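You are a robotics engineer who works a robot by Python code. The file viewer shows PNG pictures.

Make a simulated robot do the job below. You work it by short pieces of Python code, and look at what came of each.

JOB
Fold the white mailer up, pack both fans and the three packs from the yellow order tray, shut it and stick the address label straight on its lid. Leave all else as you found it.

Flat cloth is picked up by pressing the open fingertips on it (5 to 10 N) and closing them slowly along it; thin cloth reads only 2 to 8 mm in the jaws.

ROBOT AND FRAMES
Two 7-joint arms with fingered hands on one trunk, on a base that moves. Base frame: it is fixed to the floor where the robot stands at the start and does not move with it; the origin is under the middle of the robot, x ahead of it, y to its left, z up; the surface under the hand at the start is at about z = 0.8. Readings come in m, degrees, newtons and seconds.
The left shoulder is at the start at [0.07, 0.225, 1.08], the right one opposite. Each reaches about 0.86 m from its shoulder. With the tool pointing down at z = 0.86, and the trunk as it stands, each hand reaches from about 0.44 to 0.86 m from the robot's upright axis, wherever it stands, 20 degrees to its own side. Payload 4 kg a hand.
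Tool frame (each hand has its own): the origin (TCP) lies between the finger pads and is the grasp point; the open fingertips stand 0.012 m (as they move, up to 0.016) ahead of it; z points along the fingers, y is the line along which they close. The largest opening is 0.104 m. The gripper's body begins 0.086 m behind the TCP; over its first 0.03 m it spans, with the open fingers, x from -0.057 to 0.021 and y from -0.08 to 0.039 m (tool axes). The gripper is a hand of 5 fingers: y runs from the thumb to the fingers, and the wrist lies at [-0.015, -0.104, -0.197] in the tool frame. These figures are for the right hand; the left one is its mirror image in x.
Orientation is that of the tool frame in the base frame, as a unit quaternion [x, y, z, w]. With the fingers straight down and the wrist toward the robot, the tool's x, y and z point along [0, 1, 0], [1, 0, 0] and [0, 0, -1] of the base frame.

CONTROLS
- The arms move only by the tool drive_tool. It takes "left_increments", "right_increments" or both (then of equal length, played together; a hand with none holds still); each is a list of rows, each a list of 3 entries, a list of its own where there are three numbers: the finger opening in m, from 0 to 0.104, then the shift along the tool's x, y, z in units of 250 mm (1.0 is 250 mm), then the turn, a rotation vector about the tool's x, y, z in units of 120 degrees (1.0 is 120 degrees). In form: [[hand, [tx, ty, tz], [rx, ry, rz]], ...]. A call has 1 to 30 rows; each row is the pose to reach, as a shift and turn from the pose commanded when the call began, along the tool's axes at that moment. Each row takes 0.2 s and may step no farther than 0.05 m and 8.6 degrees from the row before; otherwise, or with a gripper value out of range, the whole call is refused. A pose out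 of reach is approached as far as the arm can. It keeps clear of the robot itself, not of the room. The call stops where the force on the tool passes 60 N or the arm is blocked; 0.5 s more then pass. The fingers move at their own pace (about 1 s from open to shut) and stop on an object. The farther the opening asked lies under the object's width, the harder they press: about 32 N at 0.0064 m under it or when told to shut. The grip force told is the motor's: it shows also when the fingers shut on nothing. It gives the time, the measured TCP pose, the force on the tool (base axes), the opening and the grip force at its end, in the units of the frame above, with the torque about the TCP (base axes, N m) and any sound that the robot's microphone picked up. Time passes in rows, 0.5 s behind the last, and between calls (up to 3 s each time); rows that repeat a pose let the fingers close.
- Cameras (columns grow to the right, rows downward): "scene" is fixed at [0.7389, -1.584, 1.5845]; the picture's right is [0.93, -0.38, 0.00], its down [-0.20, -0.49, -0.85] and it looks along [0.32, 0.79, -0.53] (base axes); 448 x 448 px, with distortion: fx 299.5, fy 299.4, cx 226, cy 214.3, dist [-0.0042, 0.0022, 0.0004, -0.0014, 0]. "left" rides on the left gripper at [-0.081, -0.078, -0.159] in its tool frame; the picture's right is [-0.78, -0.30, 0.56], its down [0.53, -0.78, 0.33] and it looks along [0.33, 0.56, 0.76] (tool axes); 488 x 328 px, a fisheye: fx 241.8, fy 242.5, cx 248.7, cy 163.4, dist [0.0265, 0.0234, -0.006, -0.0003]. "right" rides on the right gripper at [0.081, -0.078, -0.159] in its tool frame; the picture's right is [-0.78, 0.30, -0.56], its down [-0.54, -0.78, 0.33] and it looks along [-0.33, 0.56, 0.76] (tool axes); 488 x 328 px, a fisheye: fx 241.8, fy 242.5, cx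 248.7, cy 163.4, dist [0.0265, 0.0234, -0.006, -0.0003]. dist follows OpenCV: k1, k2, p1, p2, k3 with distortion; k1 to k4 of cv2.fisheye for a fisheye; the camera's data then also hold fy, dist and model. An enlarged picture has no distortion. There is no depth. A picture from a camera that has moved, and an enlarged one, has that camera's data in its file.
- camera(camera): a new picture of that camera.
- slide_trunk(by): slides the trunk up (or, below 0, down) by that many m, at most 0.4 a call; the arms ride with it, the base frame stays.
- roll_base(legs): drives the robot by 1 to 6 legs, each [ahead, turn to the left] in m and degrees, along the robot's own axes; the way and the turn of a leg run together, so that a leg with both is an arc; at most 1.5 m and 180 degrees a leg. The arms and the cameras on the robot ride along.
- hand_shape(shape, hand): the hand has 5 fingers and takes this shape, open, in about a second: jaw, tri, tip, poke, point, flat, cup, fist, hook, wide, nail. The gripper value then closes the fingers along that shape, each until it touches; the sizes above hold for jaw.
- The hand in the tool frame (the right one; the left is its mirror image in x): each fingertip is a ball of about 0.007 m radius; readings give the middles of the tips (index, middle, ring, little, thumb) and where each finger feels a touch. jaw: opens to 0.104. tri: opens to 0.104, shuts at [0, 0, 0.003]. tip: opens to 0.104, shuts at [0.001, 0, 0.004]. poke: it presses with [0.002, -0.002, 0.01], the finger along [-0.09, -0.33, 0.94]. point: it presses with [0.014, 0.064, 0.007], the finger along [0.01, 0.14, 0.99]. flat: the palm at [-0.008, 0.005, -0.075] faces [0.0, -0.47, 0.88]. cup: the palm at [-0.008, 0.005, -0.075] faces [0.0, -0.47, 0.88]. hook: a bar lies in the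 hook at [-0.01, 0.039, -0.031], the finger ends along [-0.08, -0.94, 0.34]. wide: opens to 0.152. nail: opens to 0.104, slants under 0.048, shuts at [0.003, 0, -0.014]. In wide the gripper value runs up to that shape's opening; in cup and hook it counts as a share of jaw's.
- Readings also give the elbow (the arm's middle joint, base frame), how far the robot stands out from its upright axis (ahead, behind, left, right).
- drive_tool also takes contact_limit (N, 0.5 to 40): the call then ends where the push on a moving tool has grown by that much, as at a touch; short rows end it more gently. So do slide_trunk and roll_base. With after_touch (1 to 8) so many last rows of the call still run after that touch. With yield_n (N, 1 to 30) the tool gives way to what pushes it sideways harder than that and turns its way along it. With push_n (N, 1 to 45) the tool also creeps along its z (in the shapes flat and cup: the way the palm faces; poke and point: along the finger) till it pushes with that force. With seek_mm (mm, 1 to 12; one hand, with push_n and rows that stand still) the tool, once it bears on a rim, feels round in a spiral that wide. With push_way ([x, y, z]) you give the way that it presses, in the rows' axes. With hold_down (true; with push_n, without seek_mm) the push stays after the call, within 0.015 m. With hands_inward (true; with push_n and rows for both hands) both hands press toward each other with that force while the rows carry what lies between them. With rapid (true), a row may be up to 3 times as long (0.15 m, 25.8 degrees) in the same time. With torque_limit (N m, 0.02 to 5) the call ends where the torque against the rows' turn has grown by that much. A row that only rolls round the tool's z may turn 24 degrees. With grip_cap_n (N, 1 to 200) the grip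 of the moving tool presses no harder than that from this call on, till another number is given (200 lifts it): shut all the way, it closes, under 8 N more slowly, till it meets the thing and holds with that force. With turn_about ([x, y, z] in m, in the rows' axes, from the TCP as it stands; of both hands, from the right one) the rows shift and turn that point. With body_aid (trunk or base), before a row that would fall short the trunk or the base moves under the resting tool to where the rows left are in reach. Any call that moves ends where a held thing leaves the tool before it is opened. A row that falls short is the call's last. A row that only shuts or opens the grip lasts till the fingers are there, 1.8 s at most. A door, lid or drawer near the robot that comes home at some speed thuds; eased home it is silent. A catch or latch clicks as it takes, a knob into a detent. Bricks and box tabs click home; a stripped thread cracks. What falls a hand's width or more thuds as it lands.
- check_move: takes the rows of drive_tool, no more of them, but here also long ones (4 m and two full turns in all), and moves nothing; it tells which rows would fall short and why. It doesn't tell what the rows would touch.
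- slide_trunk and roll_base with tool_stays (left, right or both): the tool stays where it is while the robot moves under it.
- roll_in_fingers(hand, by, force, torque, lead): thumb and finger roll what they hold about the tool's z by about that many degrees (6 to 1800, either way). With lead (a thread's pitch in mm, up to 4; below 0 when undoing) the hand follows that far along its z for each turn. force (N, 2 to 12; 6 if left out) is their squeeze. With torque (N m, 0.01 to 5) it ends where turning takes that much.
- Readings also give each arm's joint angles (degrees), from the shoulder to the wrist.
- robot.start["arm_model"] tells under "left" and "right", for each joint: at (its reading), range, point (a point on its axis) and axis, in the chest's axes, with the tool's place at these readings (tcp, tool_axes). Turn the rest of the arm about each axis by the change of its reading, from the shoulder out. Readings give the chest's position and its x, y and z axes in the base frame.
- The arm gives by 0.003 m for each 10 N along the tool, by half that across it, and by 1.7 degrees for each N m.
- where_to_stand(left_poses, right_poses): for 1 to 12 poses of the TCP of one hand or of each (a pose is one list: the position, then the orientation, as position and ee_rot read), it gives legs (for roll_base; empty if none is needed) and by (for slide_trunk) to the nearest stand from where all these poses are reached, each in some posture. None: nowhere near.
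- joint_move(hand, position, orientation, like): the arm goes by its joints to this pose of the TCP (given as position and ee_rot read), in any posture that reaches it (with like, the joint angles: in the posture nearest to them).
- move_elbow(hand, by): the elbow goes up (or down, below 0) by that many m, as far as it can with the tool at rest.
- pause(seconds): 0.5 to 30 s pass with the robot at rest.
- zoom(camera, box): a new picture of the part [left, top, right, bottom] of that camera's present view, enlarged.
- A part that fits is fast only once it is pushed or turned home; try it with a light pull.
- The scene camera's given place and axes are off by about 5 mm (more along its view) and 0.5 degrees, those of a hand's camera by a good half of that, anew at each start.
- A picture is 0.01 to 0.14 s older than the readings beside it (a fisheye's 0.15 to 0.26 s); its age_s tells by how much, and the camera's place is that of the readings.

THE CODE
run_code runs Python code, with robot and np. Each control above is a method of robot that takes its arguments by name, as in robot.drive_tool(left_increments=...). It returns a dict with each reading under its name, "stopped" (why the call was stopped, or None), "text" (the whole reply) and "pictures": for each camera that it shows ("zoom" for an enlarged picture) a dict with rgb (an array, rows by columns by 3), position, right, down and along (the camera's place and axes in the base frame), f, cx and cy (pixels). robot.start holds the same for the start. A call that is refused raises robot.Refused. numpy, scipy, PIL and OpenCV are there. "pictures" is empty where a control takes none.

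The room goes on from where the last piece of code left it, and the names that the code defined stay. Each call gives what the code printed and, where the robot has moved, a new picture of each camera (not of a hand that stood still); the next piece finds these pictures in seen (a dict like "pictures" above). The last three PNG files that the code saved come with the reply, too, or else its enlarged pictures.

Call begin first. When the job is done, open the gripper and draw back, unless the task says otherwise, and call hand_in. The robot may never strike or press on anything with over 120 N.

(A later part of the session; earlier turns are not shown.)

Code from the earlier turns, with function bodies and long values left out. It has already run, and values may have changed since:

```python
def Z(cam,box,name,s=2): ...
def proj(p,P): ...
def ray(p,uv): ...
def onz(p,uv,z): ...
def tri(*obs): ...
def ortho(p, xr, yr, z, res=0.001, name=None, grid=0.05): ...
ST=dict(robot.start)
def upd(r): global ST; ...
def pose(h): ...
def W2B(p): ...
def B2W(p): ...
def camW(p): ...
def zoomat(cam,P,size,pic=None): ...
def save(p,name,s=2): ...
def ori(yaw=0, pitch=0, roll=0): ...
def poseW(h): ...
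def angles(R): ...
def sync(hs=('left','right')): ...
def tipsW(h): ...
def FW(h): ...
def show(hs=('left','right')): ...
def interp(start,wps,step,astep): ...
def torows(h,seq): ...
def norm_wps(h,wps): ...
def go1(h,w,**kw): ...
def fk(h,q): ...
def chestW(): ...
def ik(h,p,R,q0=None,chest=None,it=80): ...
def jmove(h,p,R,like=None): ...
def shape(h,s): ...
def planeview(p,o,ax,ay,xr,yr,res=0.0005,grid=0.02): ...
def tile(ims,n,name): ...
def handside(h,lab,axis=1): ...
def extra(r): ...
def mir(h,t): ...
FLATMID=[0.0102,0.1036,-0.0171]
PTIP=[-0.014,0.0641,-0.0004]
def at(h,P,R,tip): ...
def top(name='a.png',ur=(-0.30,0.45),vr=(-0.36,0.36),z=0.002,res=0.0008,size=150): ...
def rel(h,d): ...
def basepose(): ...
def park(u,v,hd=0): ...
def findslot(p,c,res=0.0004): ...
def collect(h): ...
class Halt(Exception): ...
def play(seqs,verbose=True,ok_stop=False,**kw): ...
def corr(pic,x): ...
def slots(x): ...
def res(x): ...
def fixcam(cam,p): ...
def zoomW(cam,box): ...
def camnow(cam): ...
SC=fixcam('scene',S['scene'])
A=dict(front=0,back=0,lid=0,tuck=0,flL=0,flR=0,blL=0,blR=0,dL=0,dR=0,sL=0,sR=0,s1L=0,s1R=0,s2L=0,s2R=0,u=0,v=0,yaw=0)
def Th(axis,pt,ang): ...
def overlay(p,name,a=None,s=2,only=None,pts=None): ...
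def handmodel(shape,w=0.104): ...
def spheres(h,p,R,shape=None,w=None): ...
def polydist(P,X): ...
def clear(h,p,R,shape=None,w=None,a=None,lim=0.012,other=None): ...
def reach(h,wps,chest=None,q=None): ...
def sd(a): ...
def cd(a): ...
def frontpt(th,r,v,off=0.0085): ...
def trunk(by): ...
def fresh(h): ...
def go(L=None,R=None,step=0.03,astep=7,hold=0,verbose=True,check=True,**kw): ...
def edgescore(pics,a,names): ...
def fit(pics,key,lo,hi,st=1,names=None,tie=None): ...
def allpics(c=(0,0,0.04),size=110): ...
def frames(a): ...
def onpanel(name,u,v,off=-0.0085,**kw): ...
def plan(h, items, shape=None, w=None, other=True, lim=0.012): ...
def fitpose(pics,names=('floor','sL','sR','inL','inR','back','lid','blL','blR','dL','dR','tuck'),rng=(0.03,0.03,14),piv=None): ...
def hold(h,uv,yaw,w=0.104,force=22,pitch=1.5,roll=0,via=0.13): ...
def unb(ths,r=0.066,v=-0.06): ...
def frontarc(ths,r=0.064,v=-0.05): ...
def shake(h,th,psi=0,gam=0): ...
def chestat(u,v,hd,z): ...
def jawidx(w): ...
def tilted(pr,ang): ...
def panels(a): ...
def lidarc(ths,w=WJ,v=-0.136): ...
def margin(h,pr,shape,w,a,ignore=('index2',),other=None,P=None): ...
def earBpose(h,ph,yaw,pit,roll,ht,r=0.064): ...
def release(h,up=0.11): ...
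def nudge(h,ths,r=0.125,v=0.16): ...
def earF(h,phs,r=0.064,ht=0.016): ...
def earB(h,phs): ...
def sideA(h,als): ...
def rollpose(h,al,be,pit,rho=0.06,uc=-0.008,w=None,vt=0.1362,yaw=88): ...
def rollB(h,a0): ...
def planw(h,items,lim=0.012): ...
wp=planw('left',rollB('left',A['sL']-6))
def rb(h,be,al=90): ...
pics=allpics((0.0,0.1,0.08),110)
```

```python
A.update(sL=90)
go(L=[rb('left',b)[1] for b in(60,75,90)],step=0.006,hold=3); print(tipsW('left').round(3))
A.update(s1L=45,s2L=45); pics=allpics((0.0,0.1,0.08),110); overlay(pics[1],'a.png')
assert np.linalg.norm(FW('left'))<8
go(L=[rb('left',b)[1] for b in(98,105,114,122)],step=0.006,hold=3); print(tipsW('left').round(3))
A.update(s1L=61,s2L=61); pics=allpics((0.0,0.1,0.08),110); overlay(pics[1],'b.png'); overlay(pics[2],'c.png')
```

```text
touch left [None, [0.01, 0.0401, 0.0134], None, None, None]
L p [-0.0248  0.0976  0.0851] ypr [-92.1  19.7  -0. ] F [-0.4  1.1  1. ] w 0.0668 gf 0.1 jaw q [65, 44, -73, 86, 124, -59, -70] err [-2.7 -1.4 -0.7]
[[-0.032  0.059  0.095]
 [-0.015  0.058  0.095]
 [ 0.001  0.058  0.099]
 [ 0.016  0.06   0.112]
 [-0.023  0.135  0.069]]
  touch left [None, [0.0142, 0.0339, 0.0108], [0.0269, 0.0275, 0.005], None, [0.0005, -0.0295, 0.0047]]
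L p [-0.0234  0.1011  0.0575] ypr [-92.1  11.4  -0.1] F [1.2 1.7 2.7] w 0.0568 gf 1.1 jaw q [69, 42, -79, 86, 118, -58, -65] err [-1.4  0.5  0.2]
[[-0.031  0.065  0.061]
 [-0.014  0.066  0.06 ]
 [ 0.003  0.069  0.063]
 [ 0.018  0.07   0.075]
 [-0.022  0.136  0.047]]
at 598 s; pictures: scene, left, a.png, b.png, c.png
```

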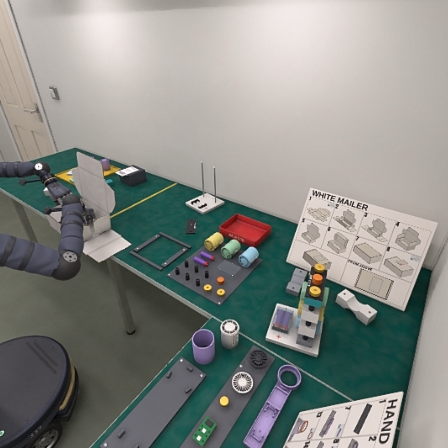

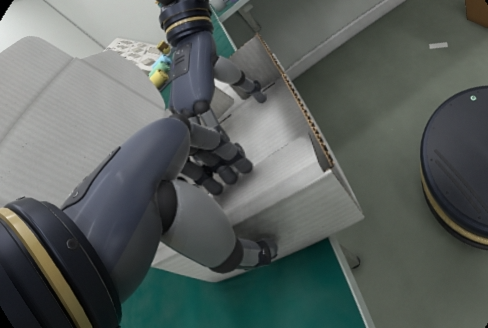

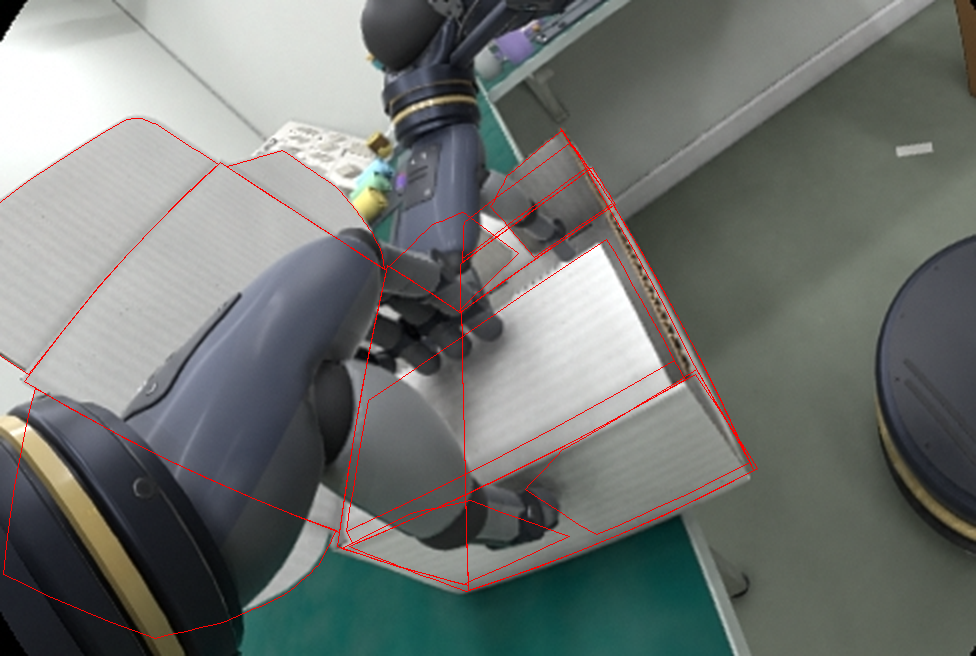

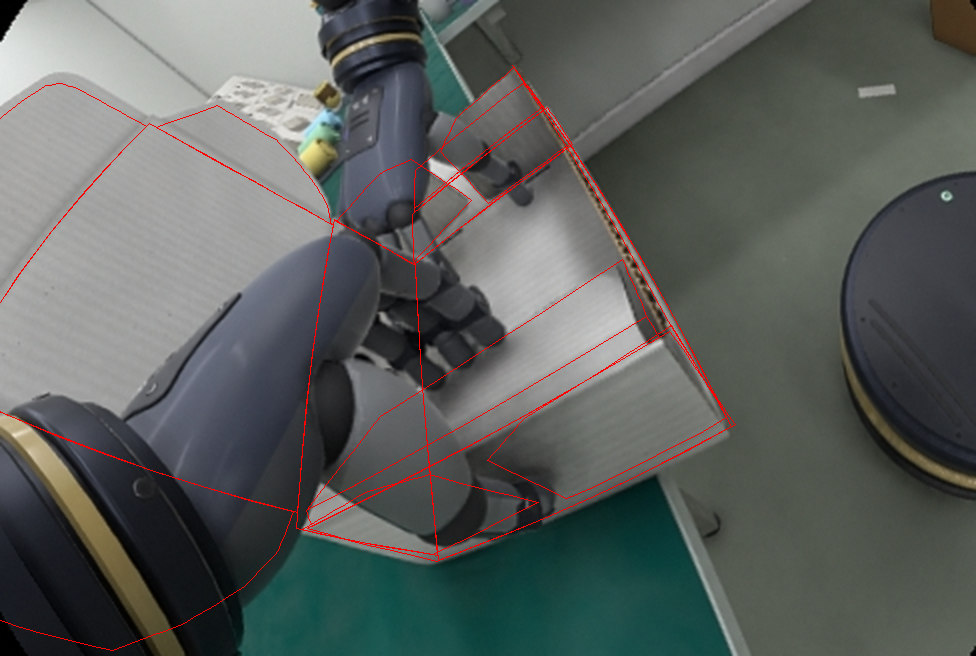

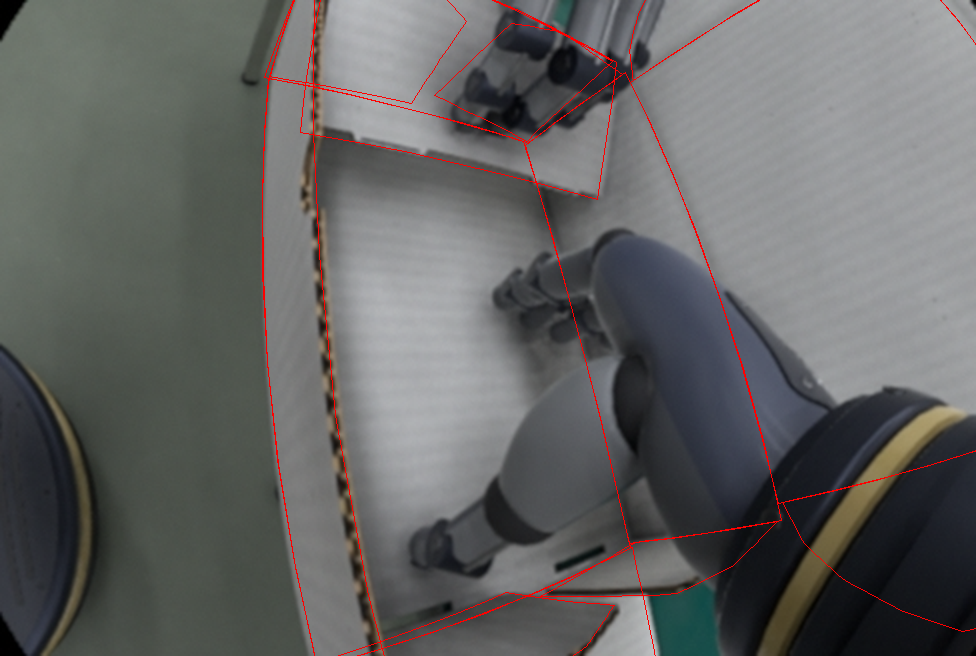

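```python
go(L=[rb('left',b)[1] for b in(130,138,145,152,158)],step=0.006,hold=3); print(tipsW('left').round(3))
A.update(s1L=79,s2L=79); pics=allpics((0.0,0.1,0.08),110); overlay(pics[2],'a.png')
assert np.linalg.norm(FW('left'))<10
go(L=[rb('left',b)[1] for b in(164,169,174,180)],step=0.004,hold=4); print(tipsW('left').round(3))
A.update(s1L=90,s2L=90); pics=allpics((0.0,0.1,0.08),110); overlay(pics[1],'b.png'); save(zoomat('right',onpanel('floor',0,0.119,0.01),170,pics[2]),'c.png')
```

```text
touch left [[-0.0059, 0.0224, 0.0057], [0.0149, 0.024, 0.0085], [0.0276, 0.0212, 0.002], None, [-0.0007, -0.0179, 0.0022]]
L p [-0.0219  0.11    0.0412] ypr [-92.2   3.9   0.5] F [-1.5  0.7 13.6] w 0.0384 gf 20.5 jaw q [71, 41, -82, 86, 111, -59, -60] err [-1.1 -2.4  7.3]
[[-0.029  0.084  0.04 ]
 [-0.012  0.083  0.039]
 [ 0.005  0.083  0.043]
 [ 0.02   0.085  0.056]
 [-0.022  0.133  0.037]]
Traceback (most recent call last):
  File "code68", line 4, in <module>
    assert np.linalg.norm(FW('left'))<10
           ^^^^^^^^^^^^^^^^^^^^^^^^^^^^^
AssertionError
at 604 s; pictures: scene, left, a.png
```

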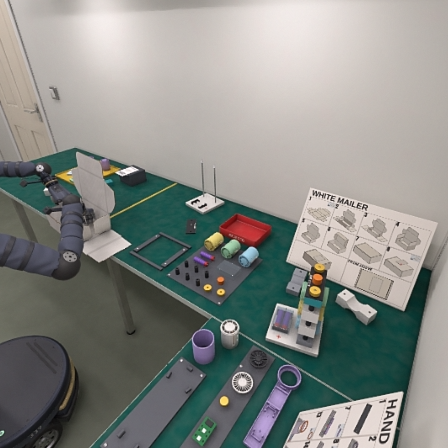

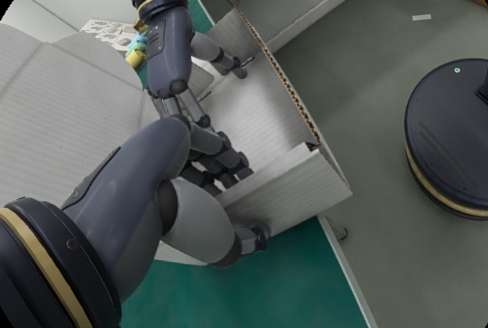

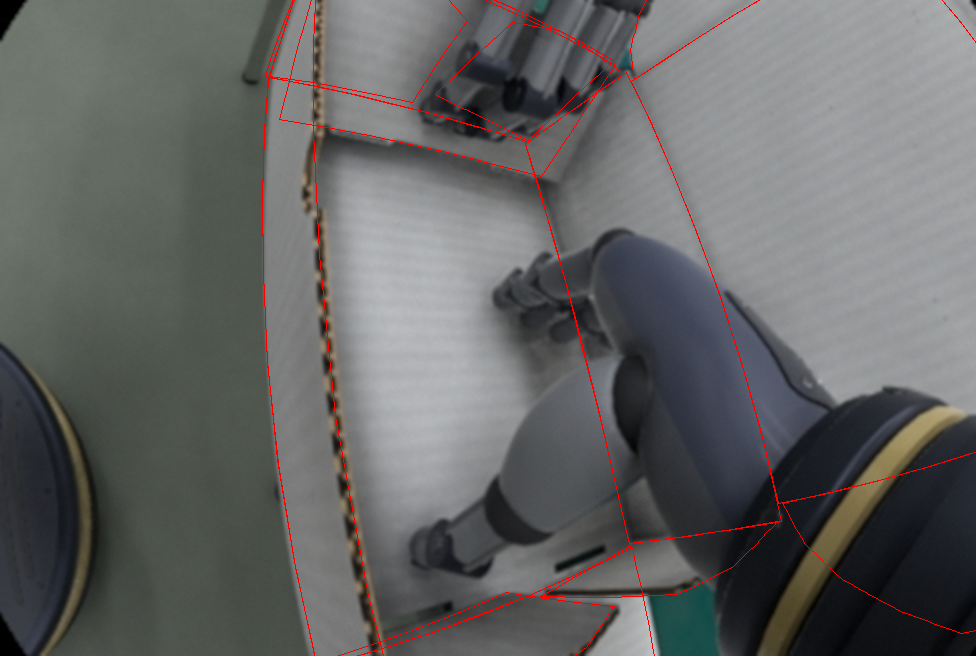

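```python
pl=camnow('left'); pr=camnow('right')
z1=zoomat('left',onpanel('floor',-0.07,0.115,0.07),90,pl); save(z1,'a.png')
z2=zoomat('right',onpanel('floor',0.04,0.1,0.03),150,pr); save(z2,'b.png')
z3=zoomat('scene',onpanel('floor',0,0.12,0.06),64,SC); save(z3,'c.png')
```

```text
at 609 s; pictures: a.png, b.png, c.png
```

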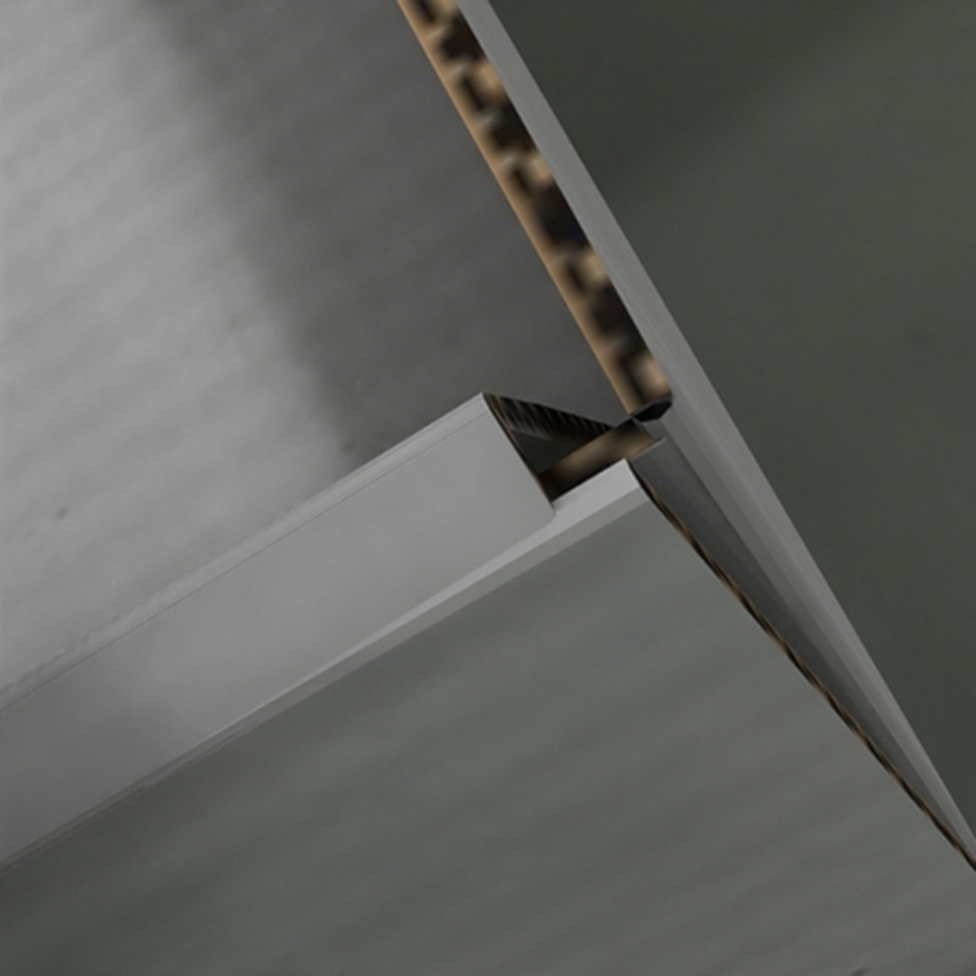

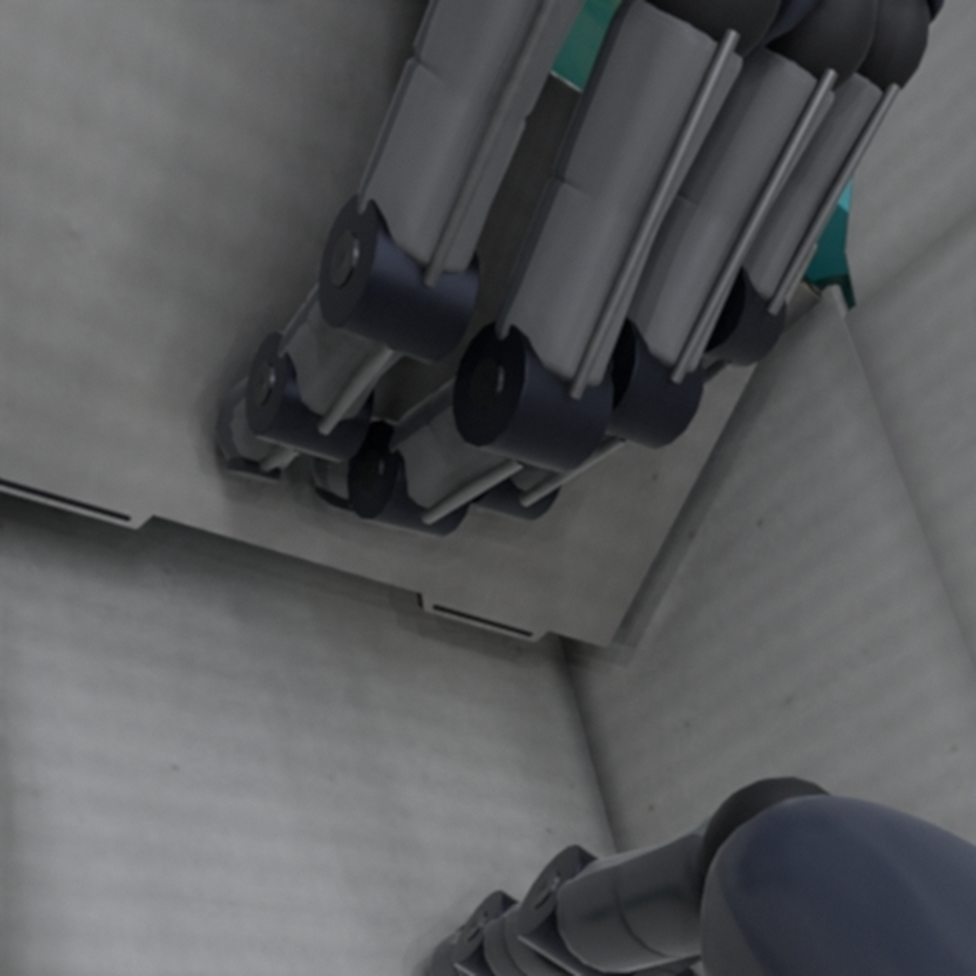

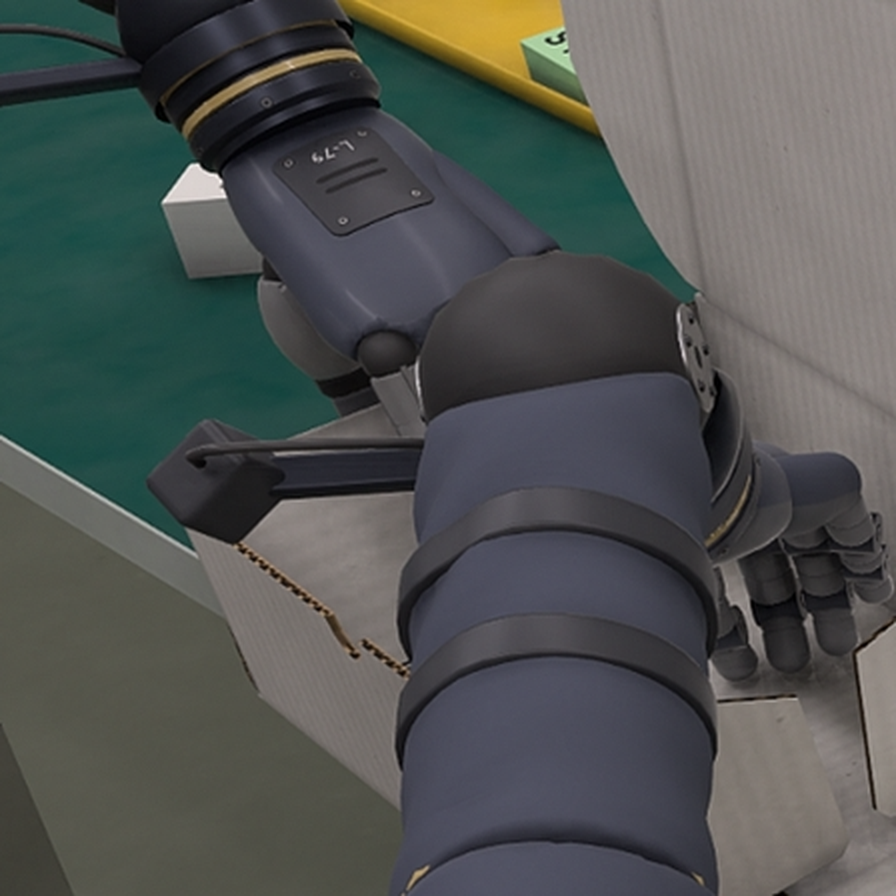

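```python
def L2W(p): return (frames(A)['floor']@np.r_[p,1])[:3]
def W2L(p): return (np.linalg.inv(frames(A)['floor'])@np.r_[p,1])[:3]
def onlocal(p,uv,axis,val):
    o=W2L(p['position']); d=W2L(p['position']+ray(p,uv))-o; return (o+d*(val-o[axis])/d[axis]).round(4)
print('cam',W2L(z1['position']))
for n,uv,u in[('outer top',(627,460),-0.0835),('outer top lo',(638,487),-0.0835),('spine in',(485,395),-0.0785),('spine out',(553,510),-0.0785),('outer edge low',(975,870),-0.0835),('front top end',(668,400),-0.0835),('inner edge',(610,432),-0.078)]:
    print(n,onlocal(z1,np.array(uv)/2,0,u))
pics=allpics((0.0,0.1,0.08),110); fit(pics,'back',70,100,1,names=['back','blR','lid','dR']); fit(pics,'lid',-10,10,names=['lid','dR','tuck']); fit(pics,'front',75,100,names=['front','flR'])
print('tab edge',onlocal(z2,np.array([610,645])/2,0,0.076),onlocal(z2,np.array([152,516])/2,0,-0.027))
r=upd(robot.pause(seconds=1)); print(r['text'])
```

```text
cam [-0.09364611  0.19776347  0.18923034]
outer top [-0.0835  0.1392  0.1002]
outer top lo [-0.0835  0.1414  0.1015]
spine in [-0.0785  0.1276  0.0937]
spine out [-0.0785  0.1338  0.0917]
outer edge low [-0.0835  0.142   0.0504]
front top end [-0.0835  0.1165  0.0688]
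inner edge [-0.078   0.1054  0.0527]
back [(83.0, 2127), (97.0, 1059)] med 1067
lid [(1.0, 1722), (-6.0, 656)] med 833
front [(87.0, 1333), (89.0, 1331), (80.0, 928)] med 871
tab edge [0.076  0.0793 0.021 ] [-0.027   0.0786  0.022 ]
time_s: 614.7
left_position: [0.4859, -0.1645, 0.8375]
left_ee_rot: [0.966, 0.258, 0.012, 0.03]
left_force: [0.3, -1.2, 9.1]
left_mean force: [-1.1, -0.19, 10.43]
left_moment: [-0.04, -0.14, -0.05]
left_width: 0.034
left_finger_force: 8.6
left_shape: jaw
left_fingertips: [[-0.0056, 0.0239, 0.0032], [0.0105, 0.0243, 0.0041], [0.0275, 0.0232, -0.0007], [0.0426, 0.0218, -0.0111], [-0.0001, -0.0243, 0.0032]]
left_touch: [[-0.0055, 0.0191, 0.006], [0.0123, 0.0198, 0.0064], [0.0265, 0.0183, 0.0027], -, [0.0001, -0.0178, 0.003]]
left_joint angles: [71.1, 41.3, -82.5, 85.5, 110.9, -59.0, -60.2]
left_elbow: [0.1351, -0.0112, 1.0654]
right_position: [0.5653, -0.2978, 0.8137]
right_ee_rot: [0.052, 0.999, 0.015, 0.003]
right_force: [1.9, -0.2, 21.7]
right_mean force: [2.48, 0.07, 21.6]
right_still pressing with: 22
right_moment: [-0.37, -0.05, -0.03]
right_width: 0.092
right_finger_force: 0.2
right_shape: jaw
right_fingertips: [[0.0059, 0.0565, 0.0036], [-0.0104, 0.0566, 0.0037], [-0.0271, 0.0563, -0.0004], [-0.0434, 0.0558, -0.0181], [-0.0003, -0.0594, 0.0005]]
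right_touch: [-, [-0.0093, 0.0606, 0.0116], -, -, [0.0041, -0.0641, 0.0081]]
right_joint angles: [44.3, 30.4, -54.9, 101.7, 51.0, -64.5, 3.2]
right_elbow: [0.5371, -0.709, 0.9484]
trunk travel left (down, up): [-0.643, 0.297]
robot x, y, heading: [0.0959, -0.5425, 32.3]
stands out: [0.605, 0.27, 0.499, 0.456]
chest position: [0.0942, -0.5448, 1.1467]
chest axes: [[0.8443, 0.5359, 0.003], [-0.5359, 0.8443, 0.0002], [-0.0024, -0.0017, 1.0]]
at 615 s; pictures: scene, 446_zoom.png
```

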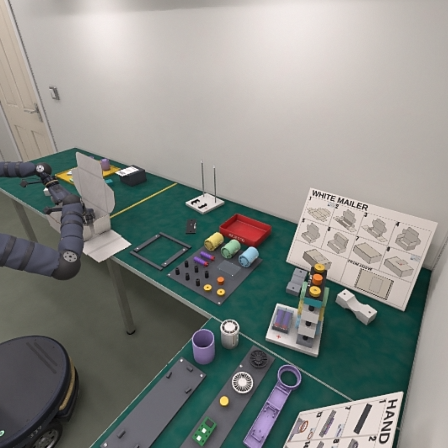

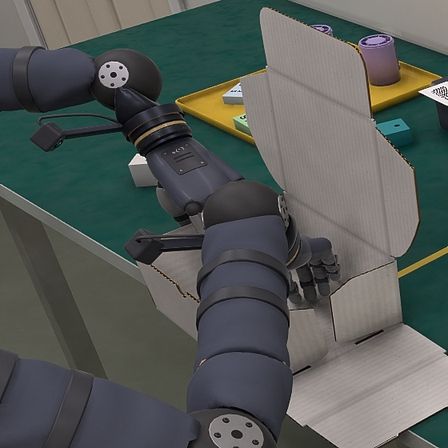

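```python
go(L=[rb('left',b)[1] for b in(152,145,138,130)],step=0.006,hold=3); print(tipsW('left').round(3))
A.update(s1L=55,s2L=75,back=83,lid=0,front=88)
release('right',0.125)
go(R=[([-0.05,-0.24,0.14],ori(55,10))],hold=1,verbose=False); shape('right','point'); sync('right')
pics=allpics((0.0,0.0,0.08),120); fitpose(pics,names=('floor','sL','sR','inR','front','back','blR','flR'),rng=(0.003,0.003,1)); fit(pics,'back',70,100,1,names=['back','blR','lid','dR'])
overlay(pics[0],'a.png'); overlay(pics[2],'b.png')
z1=zoomat('left',onpanel('floor',-0.07,0.115,0.07),90,pics[1]); save(z1,'c.png')
```

```text
touch left [None, [0.011, 0.03, 0.0079], None, None, [0.0002, -0.0288, 0.004]]
L p [-0.0224  0.1017  0.0503] ypr [-92.    9.3   0.2] F [ 0.7  0.  -0.1] w 0.0553 gf 0.1 jaw q [69, 42, -79, 86, 115, -58, -63] err [-0.6 -0.7 -0.7]
[[-0.029  0.067  0.052]
 [-0.012  0.066  0.052]
 [ 0.003  0.067  0.056]
 [ 0.019  0.066  0.068]
 [-0.022  0.136  0.042]]
  >> left_touch: [-, [0.0115, 0.0294, 0.0078], -, -, -]
[(-5956, array([-0.0175, -0.0067, -3.7069])), (-5955, array([-0.0175, -0.0068, -3.6978])), (-5944, array([-0.0176, -0.0071, -3.695 ]))]
back [(84.0, 2230), (79.0, 1594), (75.0, 1369)] med 1353
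at 626 s; pictures: scene, right, left, a.png, b.png, c.png
```

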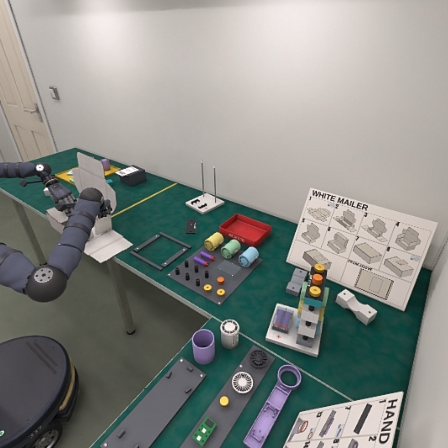

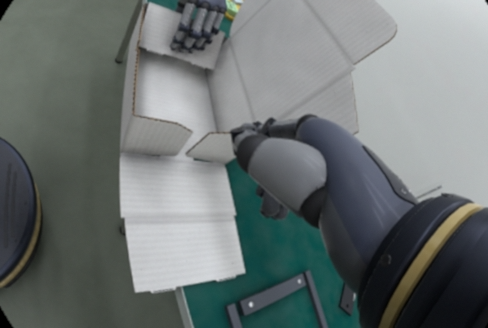

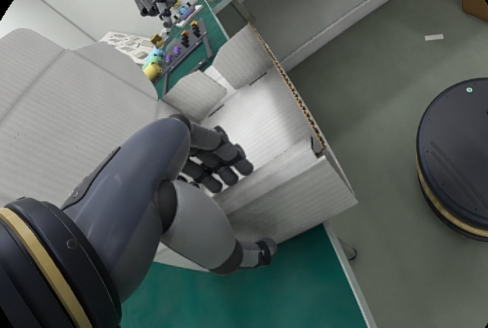

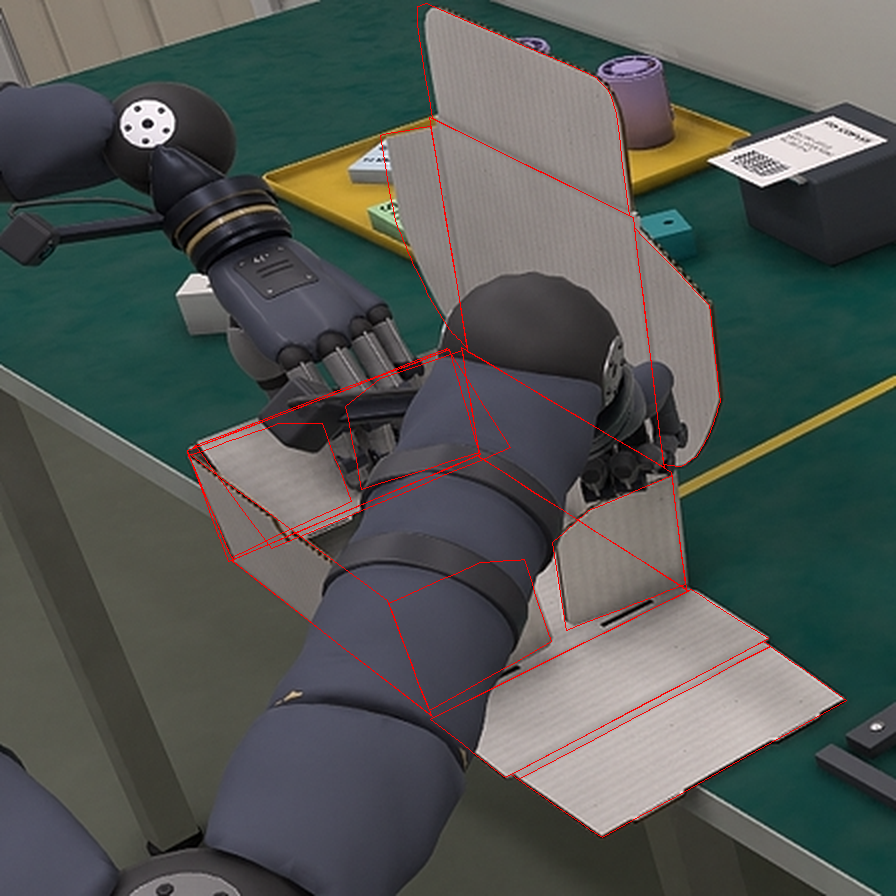

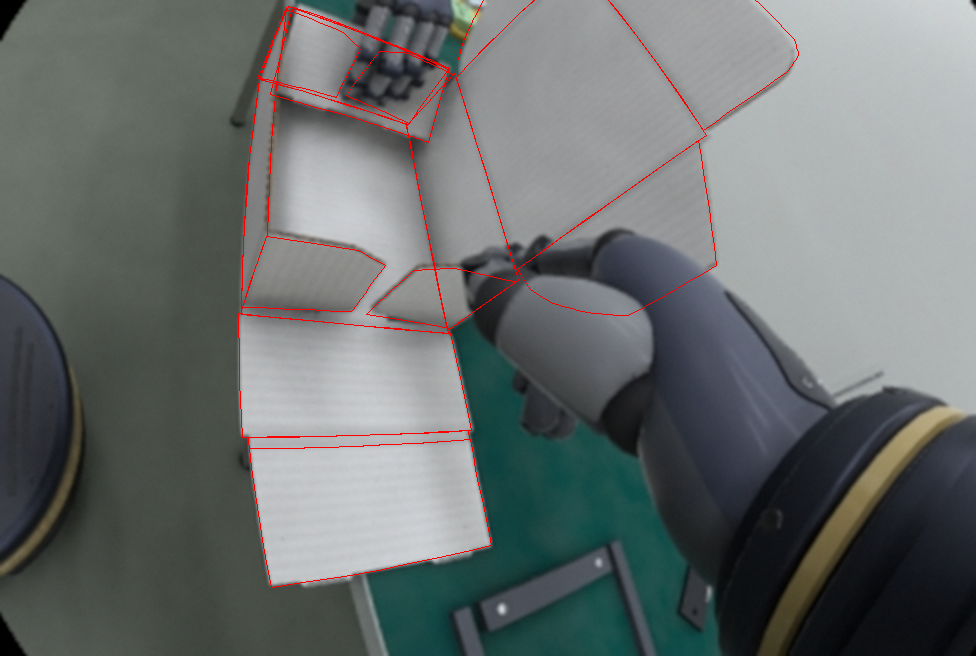

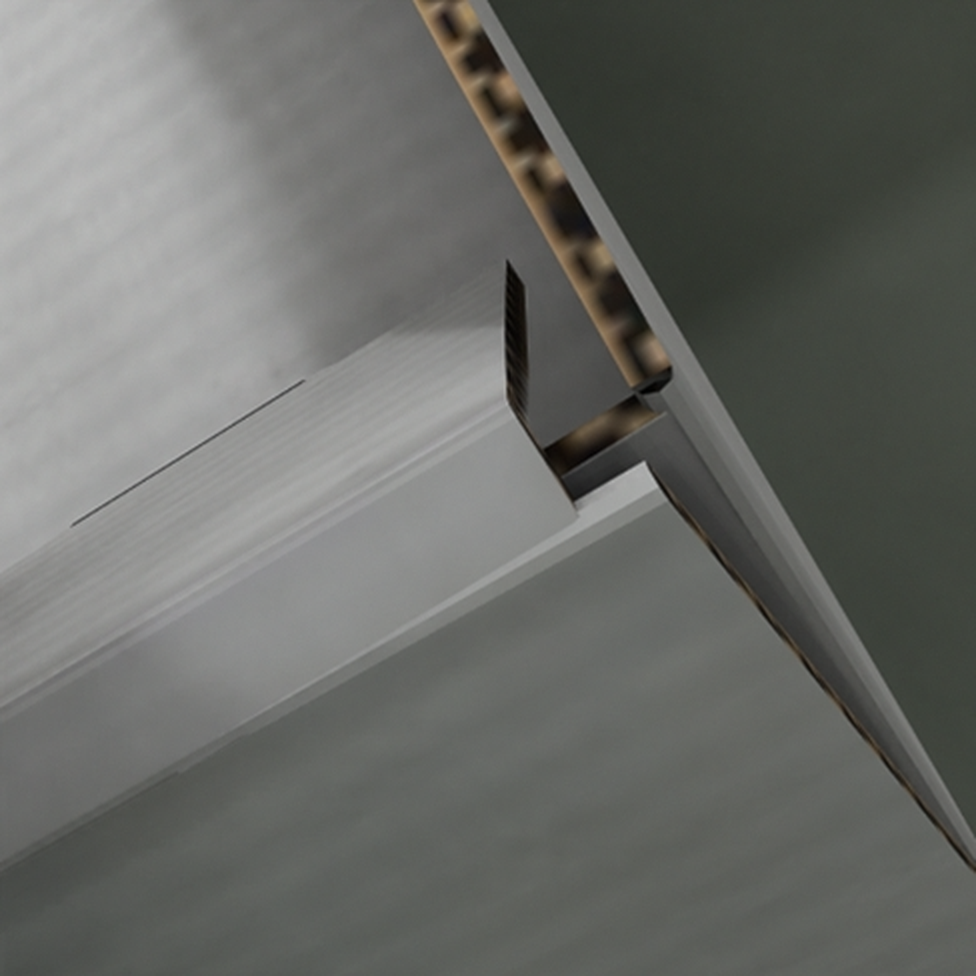

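```python
print(ST['right_fingertips'])
go(R=[([-0.05,-0.27,0.14],)],verbose=False); shape('right','flat'); sync('right'); print(ST['right_fingertips'])
A.update(front=86,back=84,flR=91,blR=90)
def flatpress(z,roll=-6,v=-0.095): return at('right',L2W([-0.004,v,z]),ori(86+A['yaw'],34,roll),FLATMID)
for roll in(-10,-5,0,5):
    print(roll,clear('right',*flatpress(0.09,roll),lim=0.02,other=spheres('left',*poseW('left'))),reach('right',[flatpress(0.09,roll)]))
```

```text
[[0.0145, 0.0599, 0.0016], [-0.0098, -0.0085, -0.0524], [-0.0257, -0.0108, -0.0575], [-0.0381, -0.0099, -0.0616], [0.0179, 0.0333, -0.0276]]
  >> left_touch: [-, [0.0112, 0.0306, 0.0079], -, -, -]
[[0.0118, 0.094, -0.0212], [-0.0114, 0.1, -0.0138], [-0.0313, 0.0915, -0.0195], [-0.0523, 0.071, -0.0299], [0.0397, 0.0574, -0.0472]]
-10 {'flR': ('index1', 4), 'blR': ('little1', 6)} [([22, 43, -26, 87, 115, -65, -89], 0.0)]
-5 {'flR': ('index1', 6), 'blR': ('little1', 4)} [([23, 43, -26, 86, 116, -66, -85], 0.0)]
0 {'flR': ('index1', 7), 'blR': ('little1', 4)} [([24, 43, -27, 85, 117, -68, -80], 0.0)]
5 {'flR': ('index1', 9), 'blR': ('little1', 4)} [([25, 43, -28, 84, 118, -69, -76], 0.0)]
at 628 s; pictures: scene, right
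```

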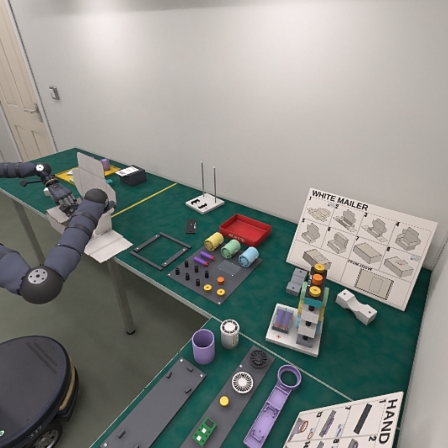

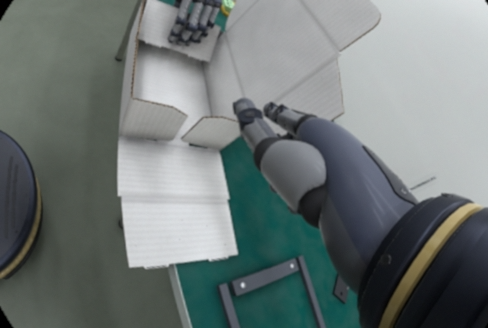

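```python
def flatpress(z,roll=-8,v=-0.072,u=-0.005): return at('right',L2W([u,v,z]),ori(86+A['yaw'],37,roll),[0.0114,0.1,-0.0138])
for z in(0.10,0.09,0.085,0.08): print(z,clear('right',*flatpress(z),lim=0.02,other=spheres('left',*poseW('left'))))
go(R=[flatpress(0.12,v=-0.11),flatpress(0.105)],step=0.02,hold=2); sync('right')
go(R=[flatpress(0.088)],step=0.003,hold=2); print(tipsW('right').round(3))
go(R=[flatpress(0.081)],step=0.002,hold=3); print(tipsW('right').round(3))
pics=allpics((0.0,0.0,0.08),120); fit(pics,'back',70,100,1,names=['back','blR','lid','dR']); fit(pics,'front',75,100,names=['front','flR'])
overlay(pics[0],'a.png'); overlay(pics[1],'b.png')
```

```text
0.1 {'front': ('thumb2', 18), 'flR': ('thumb2', 6), 'blR': ('little1', 11)}
0.09 {'front': ('thumb2', 15), 'flR': ('thumb2', -4), 'blR': ('little1', 2)}
0.085 {'front': ('thumb2', 14), 'flR': ('thumb2', -7), 'blR': ('little1', -3)}
0.08 {'front': ('thumb2', 14), 'flR': ('thumb2', -7), 'blR': ('little1', -7)}
R p [-0.0405 -0.1464  0.0345] ypr [82.4 37.2 -8.1] F [0.5 1.2 0. ] w 0.0958 gf 0.0 flat q [22, 40, -25, 89, 114, -64, -85] err [-2.3  2.6  1.6]
  touch right [None, None, None, None, [0.0426, 0.0528, -0.0426]]
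R p [-0.0372 -0.1497  0.0169] ypr [82.3 37.5 -7.6] F [0.1 0.5 4.8] w 0.0958 gf 0.1 flat q [22, 40, -26, 86, 116, -64, -88] err [ 0.9 -0.7  1. ]
[[-0.051 -0.086  0.094]
 [-0.027 -0.078  0.092]
 [-0.007 -0.09   0.099]
 [ 0.012 -0.118  0.098]
 [-0.084 -0.127  0.084]]
  touch right [None, None, None, None, [0.0462, 0.0532, -0.0438]]
R p [-0.0391 -0.1477  0.0143] ypr [82.2 37.8 -7.3] F [-4.4  0.  13.6] w 0.0958 gf 0.1 flat q [22, 39, -26, 86, 116, -65, -88] err [-0.9  1.2  5.4]
[[-0.052 -0.085  0.092]
 [-0.028 -0.076  0.09 ]
 [-0.008 -0.089  0.097]
 [ 0.01  -0.117  0.095]
 [-0.088 -0.126  0.081]]
back [(89.0, 1662), (97.0, 1241), (94.0, 1217)] med 1200
front [(85.0, 1350), (97.0, 814), (94.0, 799)] med 811
at 635 s; pictures: scene, right, a.png, b.png
```

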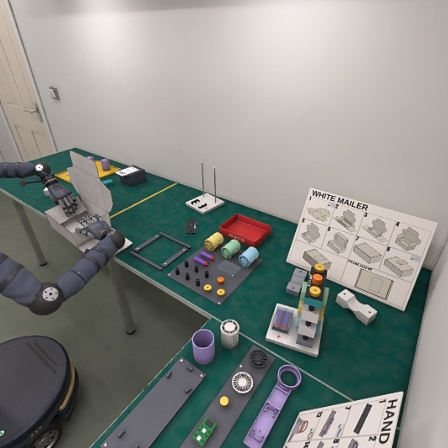

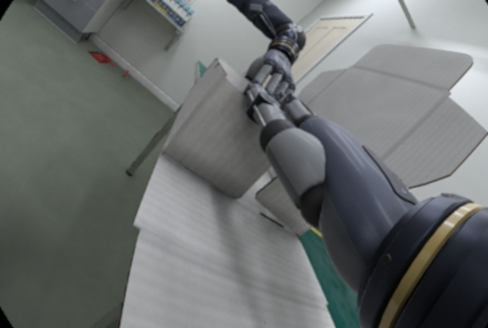

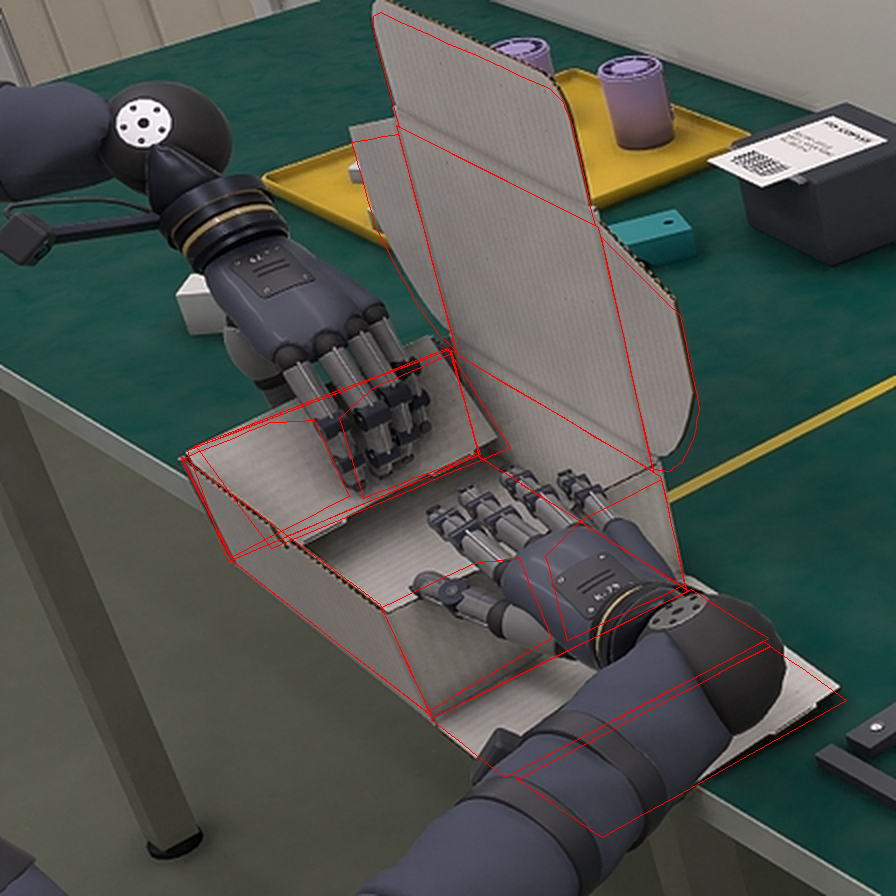

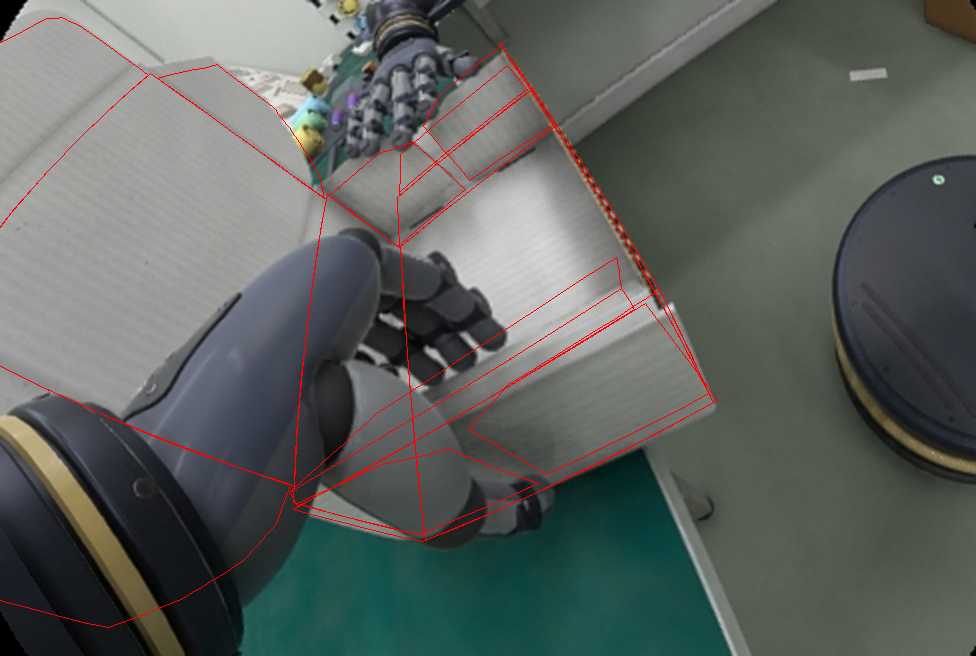

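```python
go(R=[flatpress(0.092),flatpress(0.115),flatpress(0.13,v=-0.16)],step=0.006,hold=1); shape('right','point'); sync('right')
pics=allpics((0.0,0.0,0.08),120); A.update(back=84,front=88); fitpose(pics,names=('floor','sL','sR','inR','front','back','blR','flR'),rng=(0.003,0.003,1)); fit(pics,'back',70,100,1,names=['back','blR','lid','dR']); fit(pics,'front',75,100,names=['front','flR']); fit(pics,'blR',75,105); fit(pics,'flR',75,105)
def earpress(z,yaw=72,pit=52,u=0.045,v=-0.108): return at('right',L2W([u,v,z]),ori(yaw+A['yaw'],pit,0),PTIP)
for z in(0.10,0.085,0.078): print(z,clear('right',*earpress(z),lim=0.02,other=spheres('left',*poseW('left'))),reach('right',[earpress(z)]))
overlay(pics[0],'a.png'); overlay(pics[1],'b.png')
```

```text
R p [-0.0435 -0.2381  0.0577] ypr [82.  37.1 -7.9] F [ 0.4 -0.6  0.5] w 0.0958 gf 0.0 flat q [21, 48, -18, 85, 123, -73, -89] err [ 0.3 -1.3 -0.2]
  >> left_touch: [-, [0.0116, 0.0299, 0.0079], -, -, -]
[(-5813, array([-0.0177, -0.0066, -3.8259])), (-5812, array([-0.0176, -0.0066, -3.8587])), (-5792, array([-0.0177, -0.0075, -3.8268]))]
back [(84.0, 2500), (96.0, 1349), (93.0, 1283)] med 1285
front [(92.0, 2031), (89.0, 1883), (79.0, 1289)] med 1293
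blR [(90.0, 437), (85.0, 354), (80.0, 330)] med 327
flR [(89.0, 530), (94.0, 488), (77.0, 385)] med 418
0.1 {'blR': ('index2', 15), 'dR': ('curl3_0', 19)} [([22, 33, -18, 78, 125, -59, -88], 0.0)]
0.085 {'blR': ('index2', 2)} [([21, 32, -18, 76, 125, -60, -90], 0.0)]
0.078 {'blR': ('index1', -5)} [([21, 32, -18, 75, 125, -61, -91], 0.0)]
at 640 s; pictures: scene, right, a.png, b.png
```

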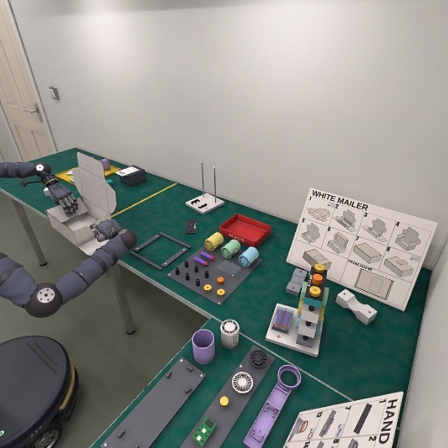

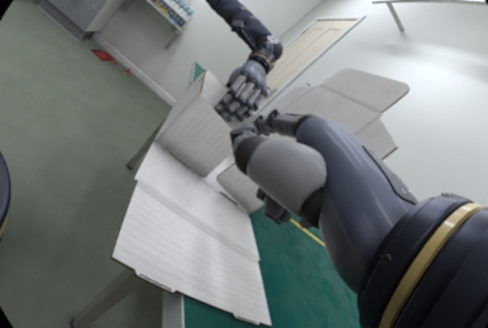

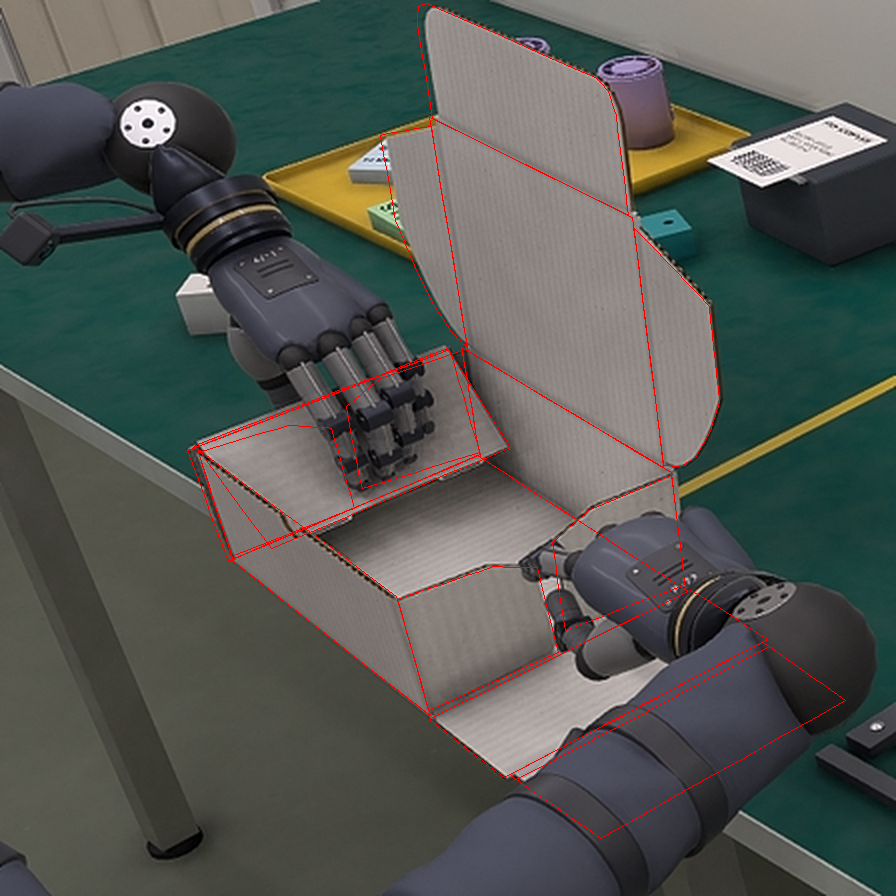

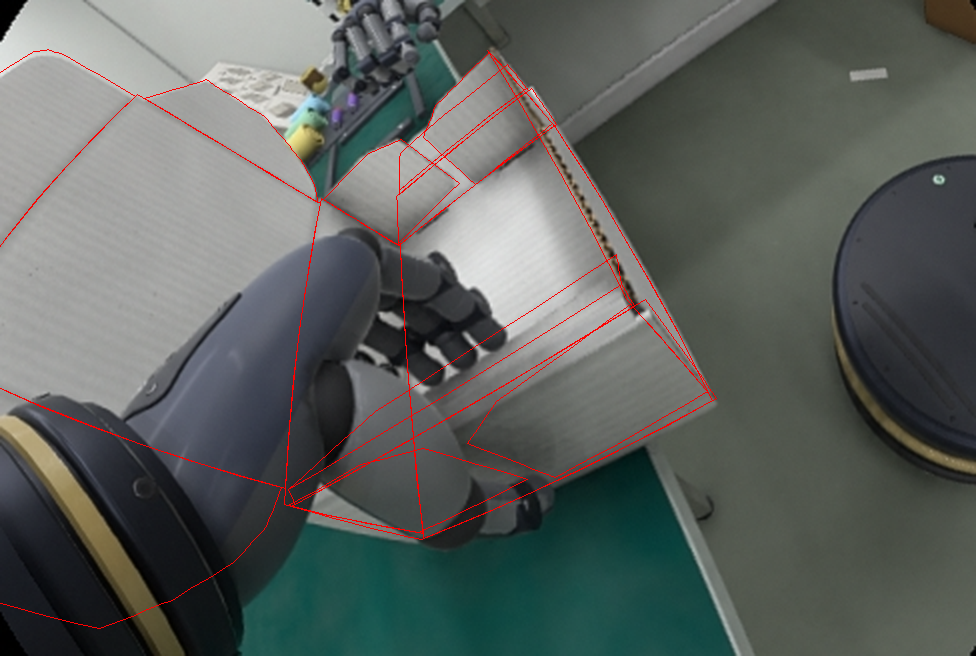

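```python
A.update(front=90,flR=90)
go(R=[earpress(0.12,v=-0.15),earpress(0.10)],step=0.015,hold=2); sync('right')
go(R=[earpress(0.080)],step=0.003,hold=2); print(tipsW('right')[0].round(3))
go(R=[earpress(0.073)],step=0.002,hold=3); print(tipsW('right')[0].round(3))
pics=allpics((0.0,0.0,0.08),120); fit(pics,'back',70,100,1,names=['back','blR','lid','dR'])
overlay(pics[0],'a.png'); overlay(pics[1],'b.png')
```

```text
R p [ 0.0183 -0.1581  0.0491] ypr [68.3 51.8  0.1] F [0.4 0.3 0.8] w 0.0 gf 0.2 point q [22, 34, -19, 78, 125, -59, -87] err [-0.1  0.8 -0.1]
  touch right [[0.014, 0.0559, -0.0148], None, None, None, None]
R p [ 0.0179 -0.159   0.0293] ypr [68.4 52.4 -0.1] F [-0.7  0.1  2.4] w 0.0961 gf 0.1 point q [21, 32, -18, 75, 125, -61, -91] err [-0.6 -0.1  0.1]
[ 0.019 -0.118  0.081]
  touch right [[0.0114, 0.0524, -0.0197], None, None, None, None]
R p [ 0.0165 -0.159   0.0239] ypr [68.4 52.6 -0.3] F [-1.5  0.7  5.2] w 0.0961 gf 0.0 point q [21, 31, -18, 74, 125, -62, -92] err [-2.  -0.1  1.7]
[ 0.018 -0.119  0.074]
back [(87.0, 2018), (91.0, 1823), (98.0, 1399)] med 1179
at 647 s; pictures: scene, right, a.png, b.png
```

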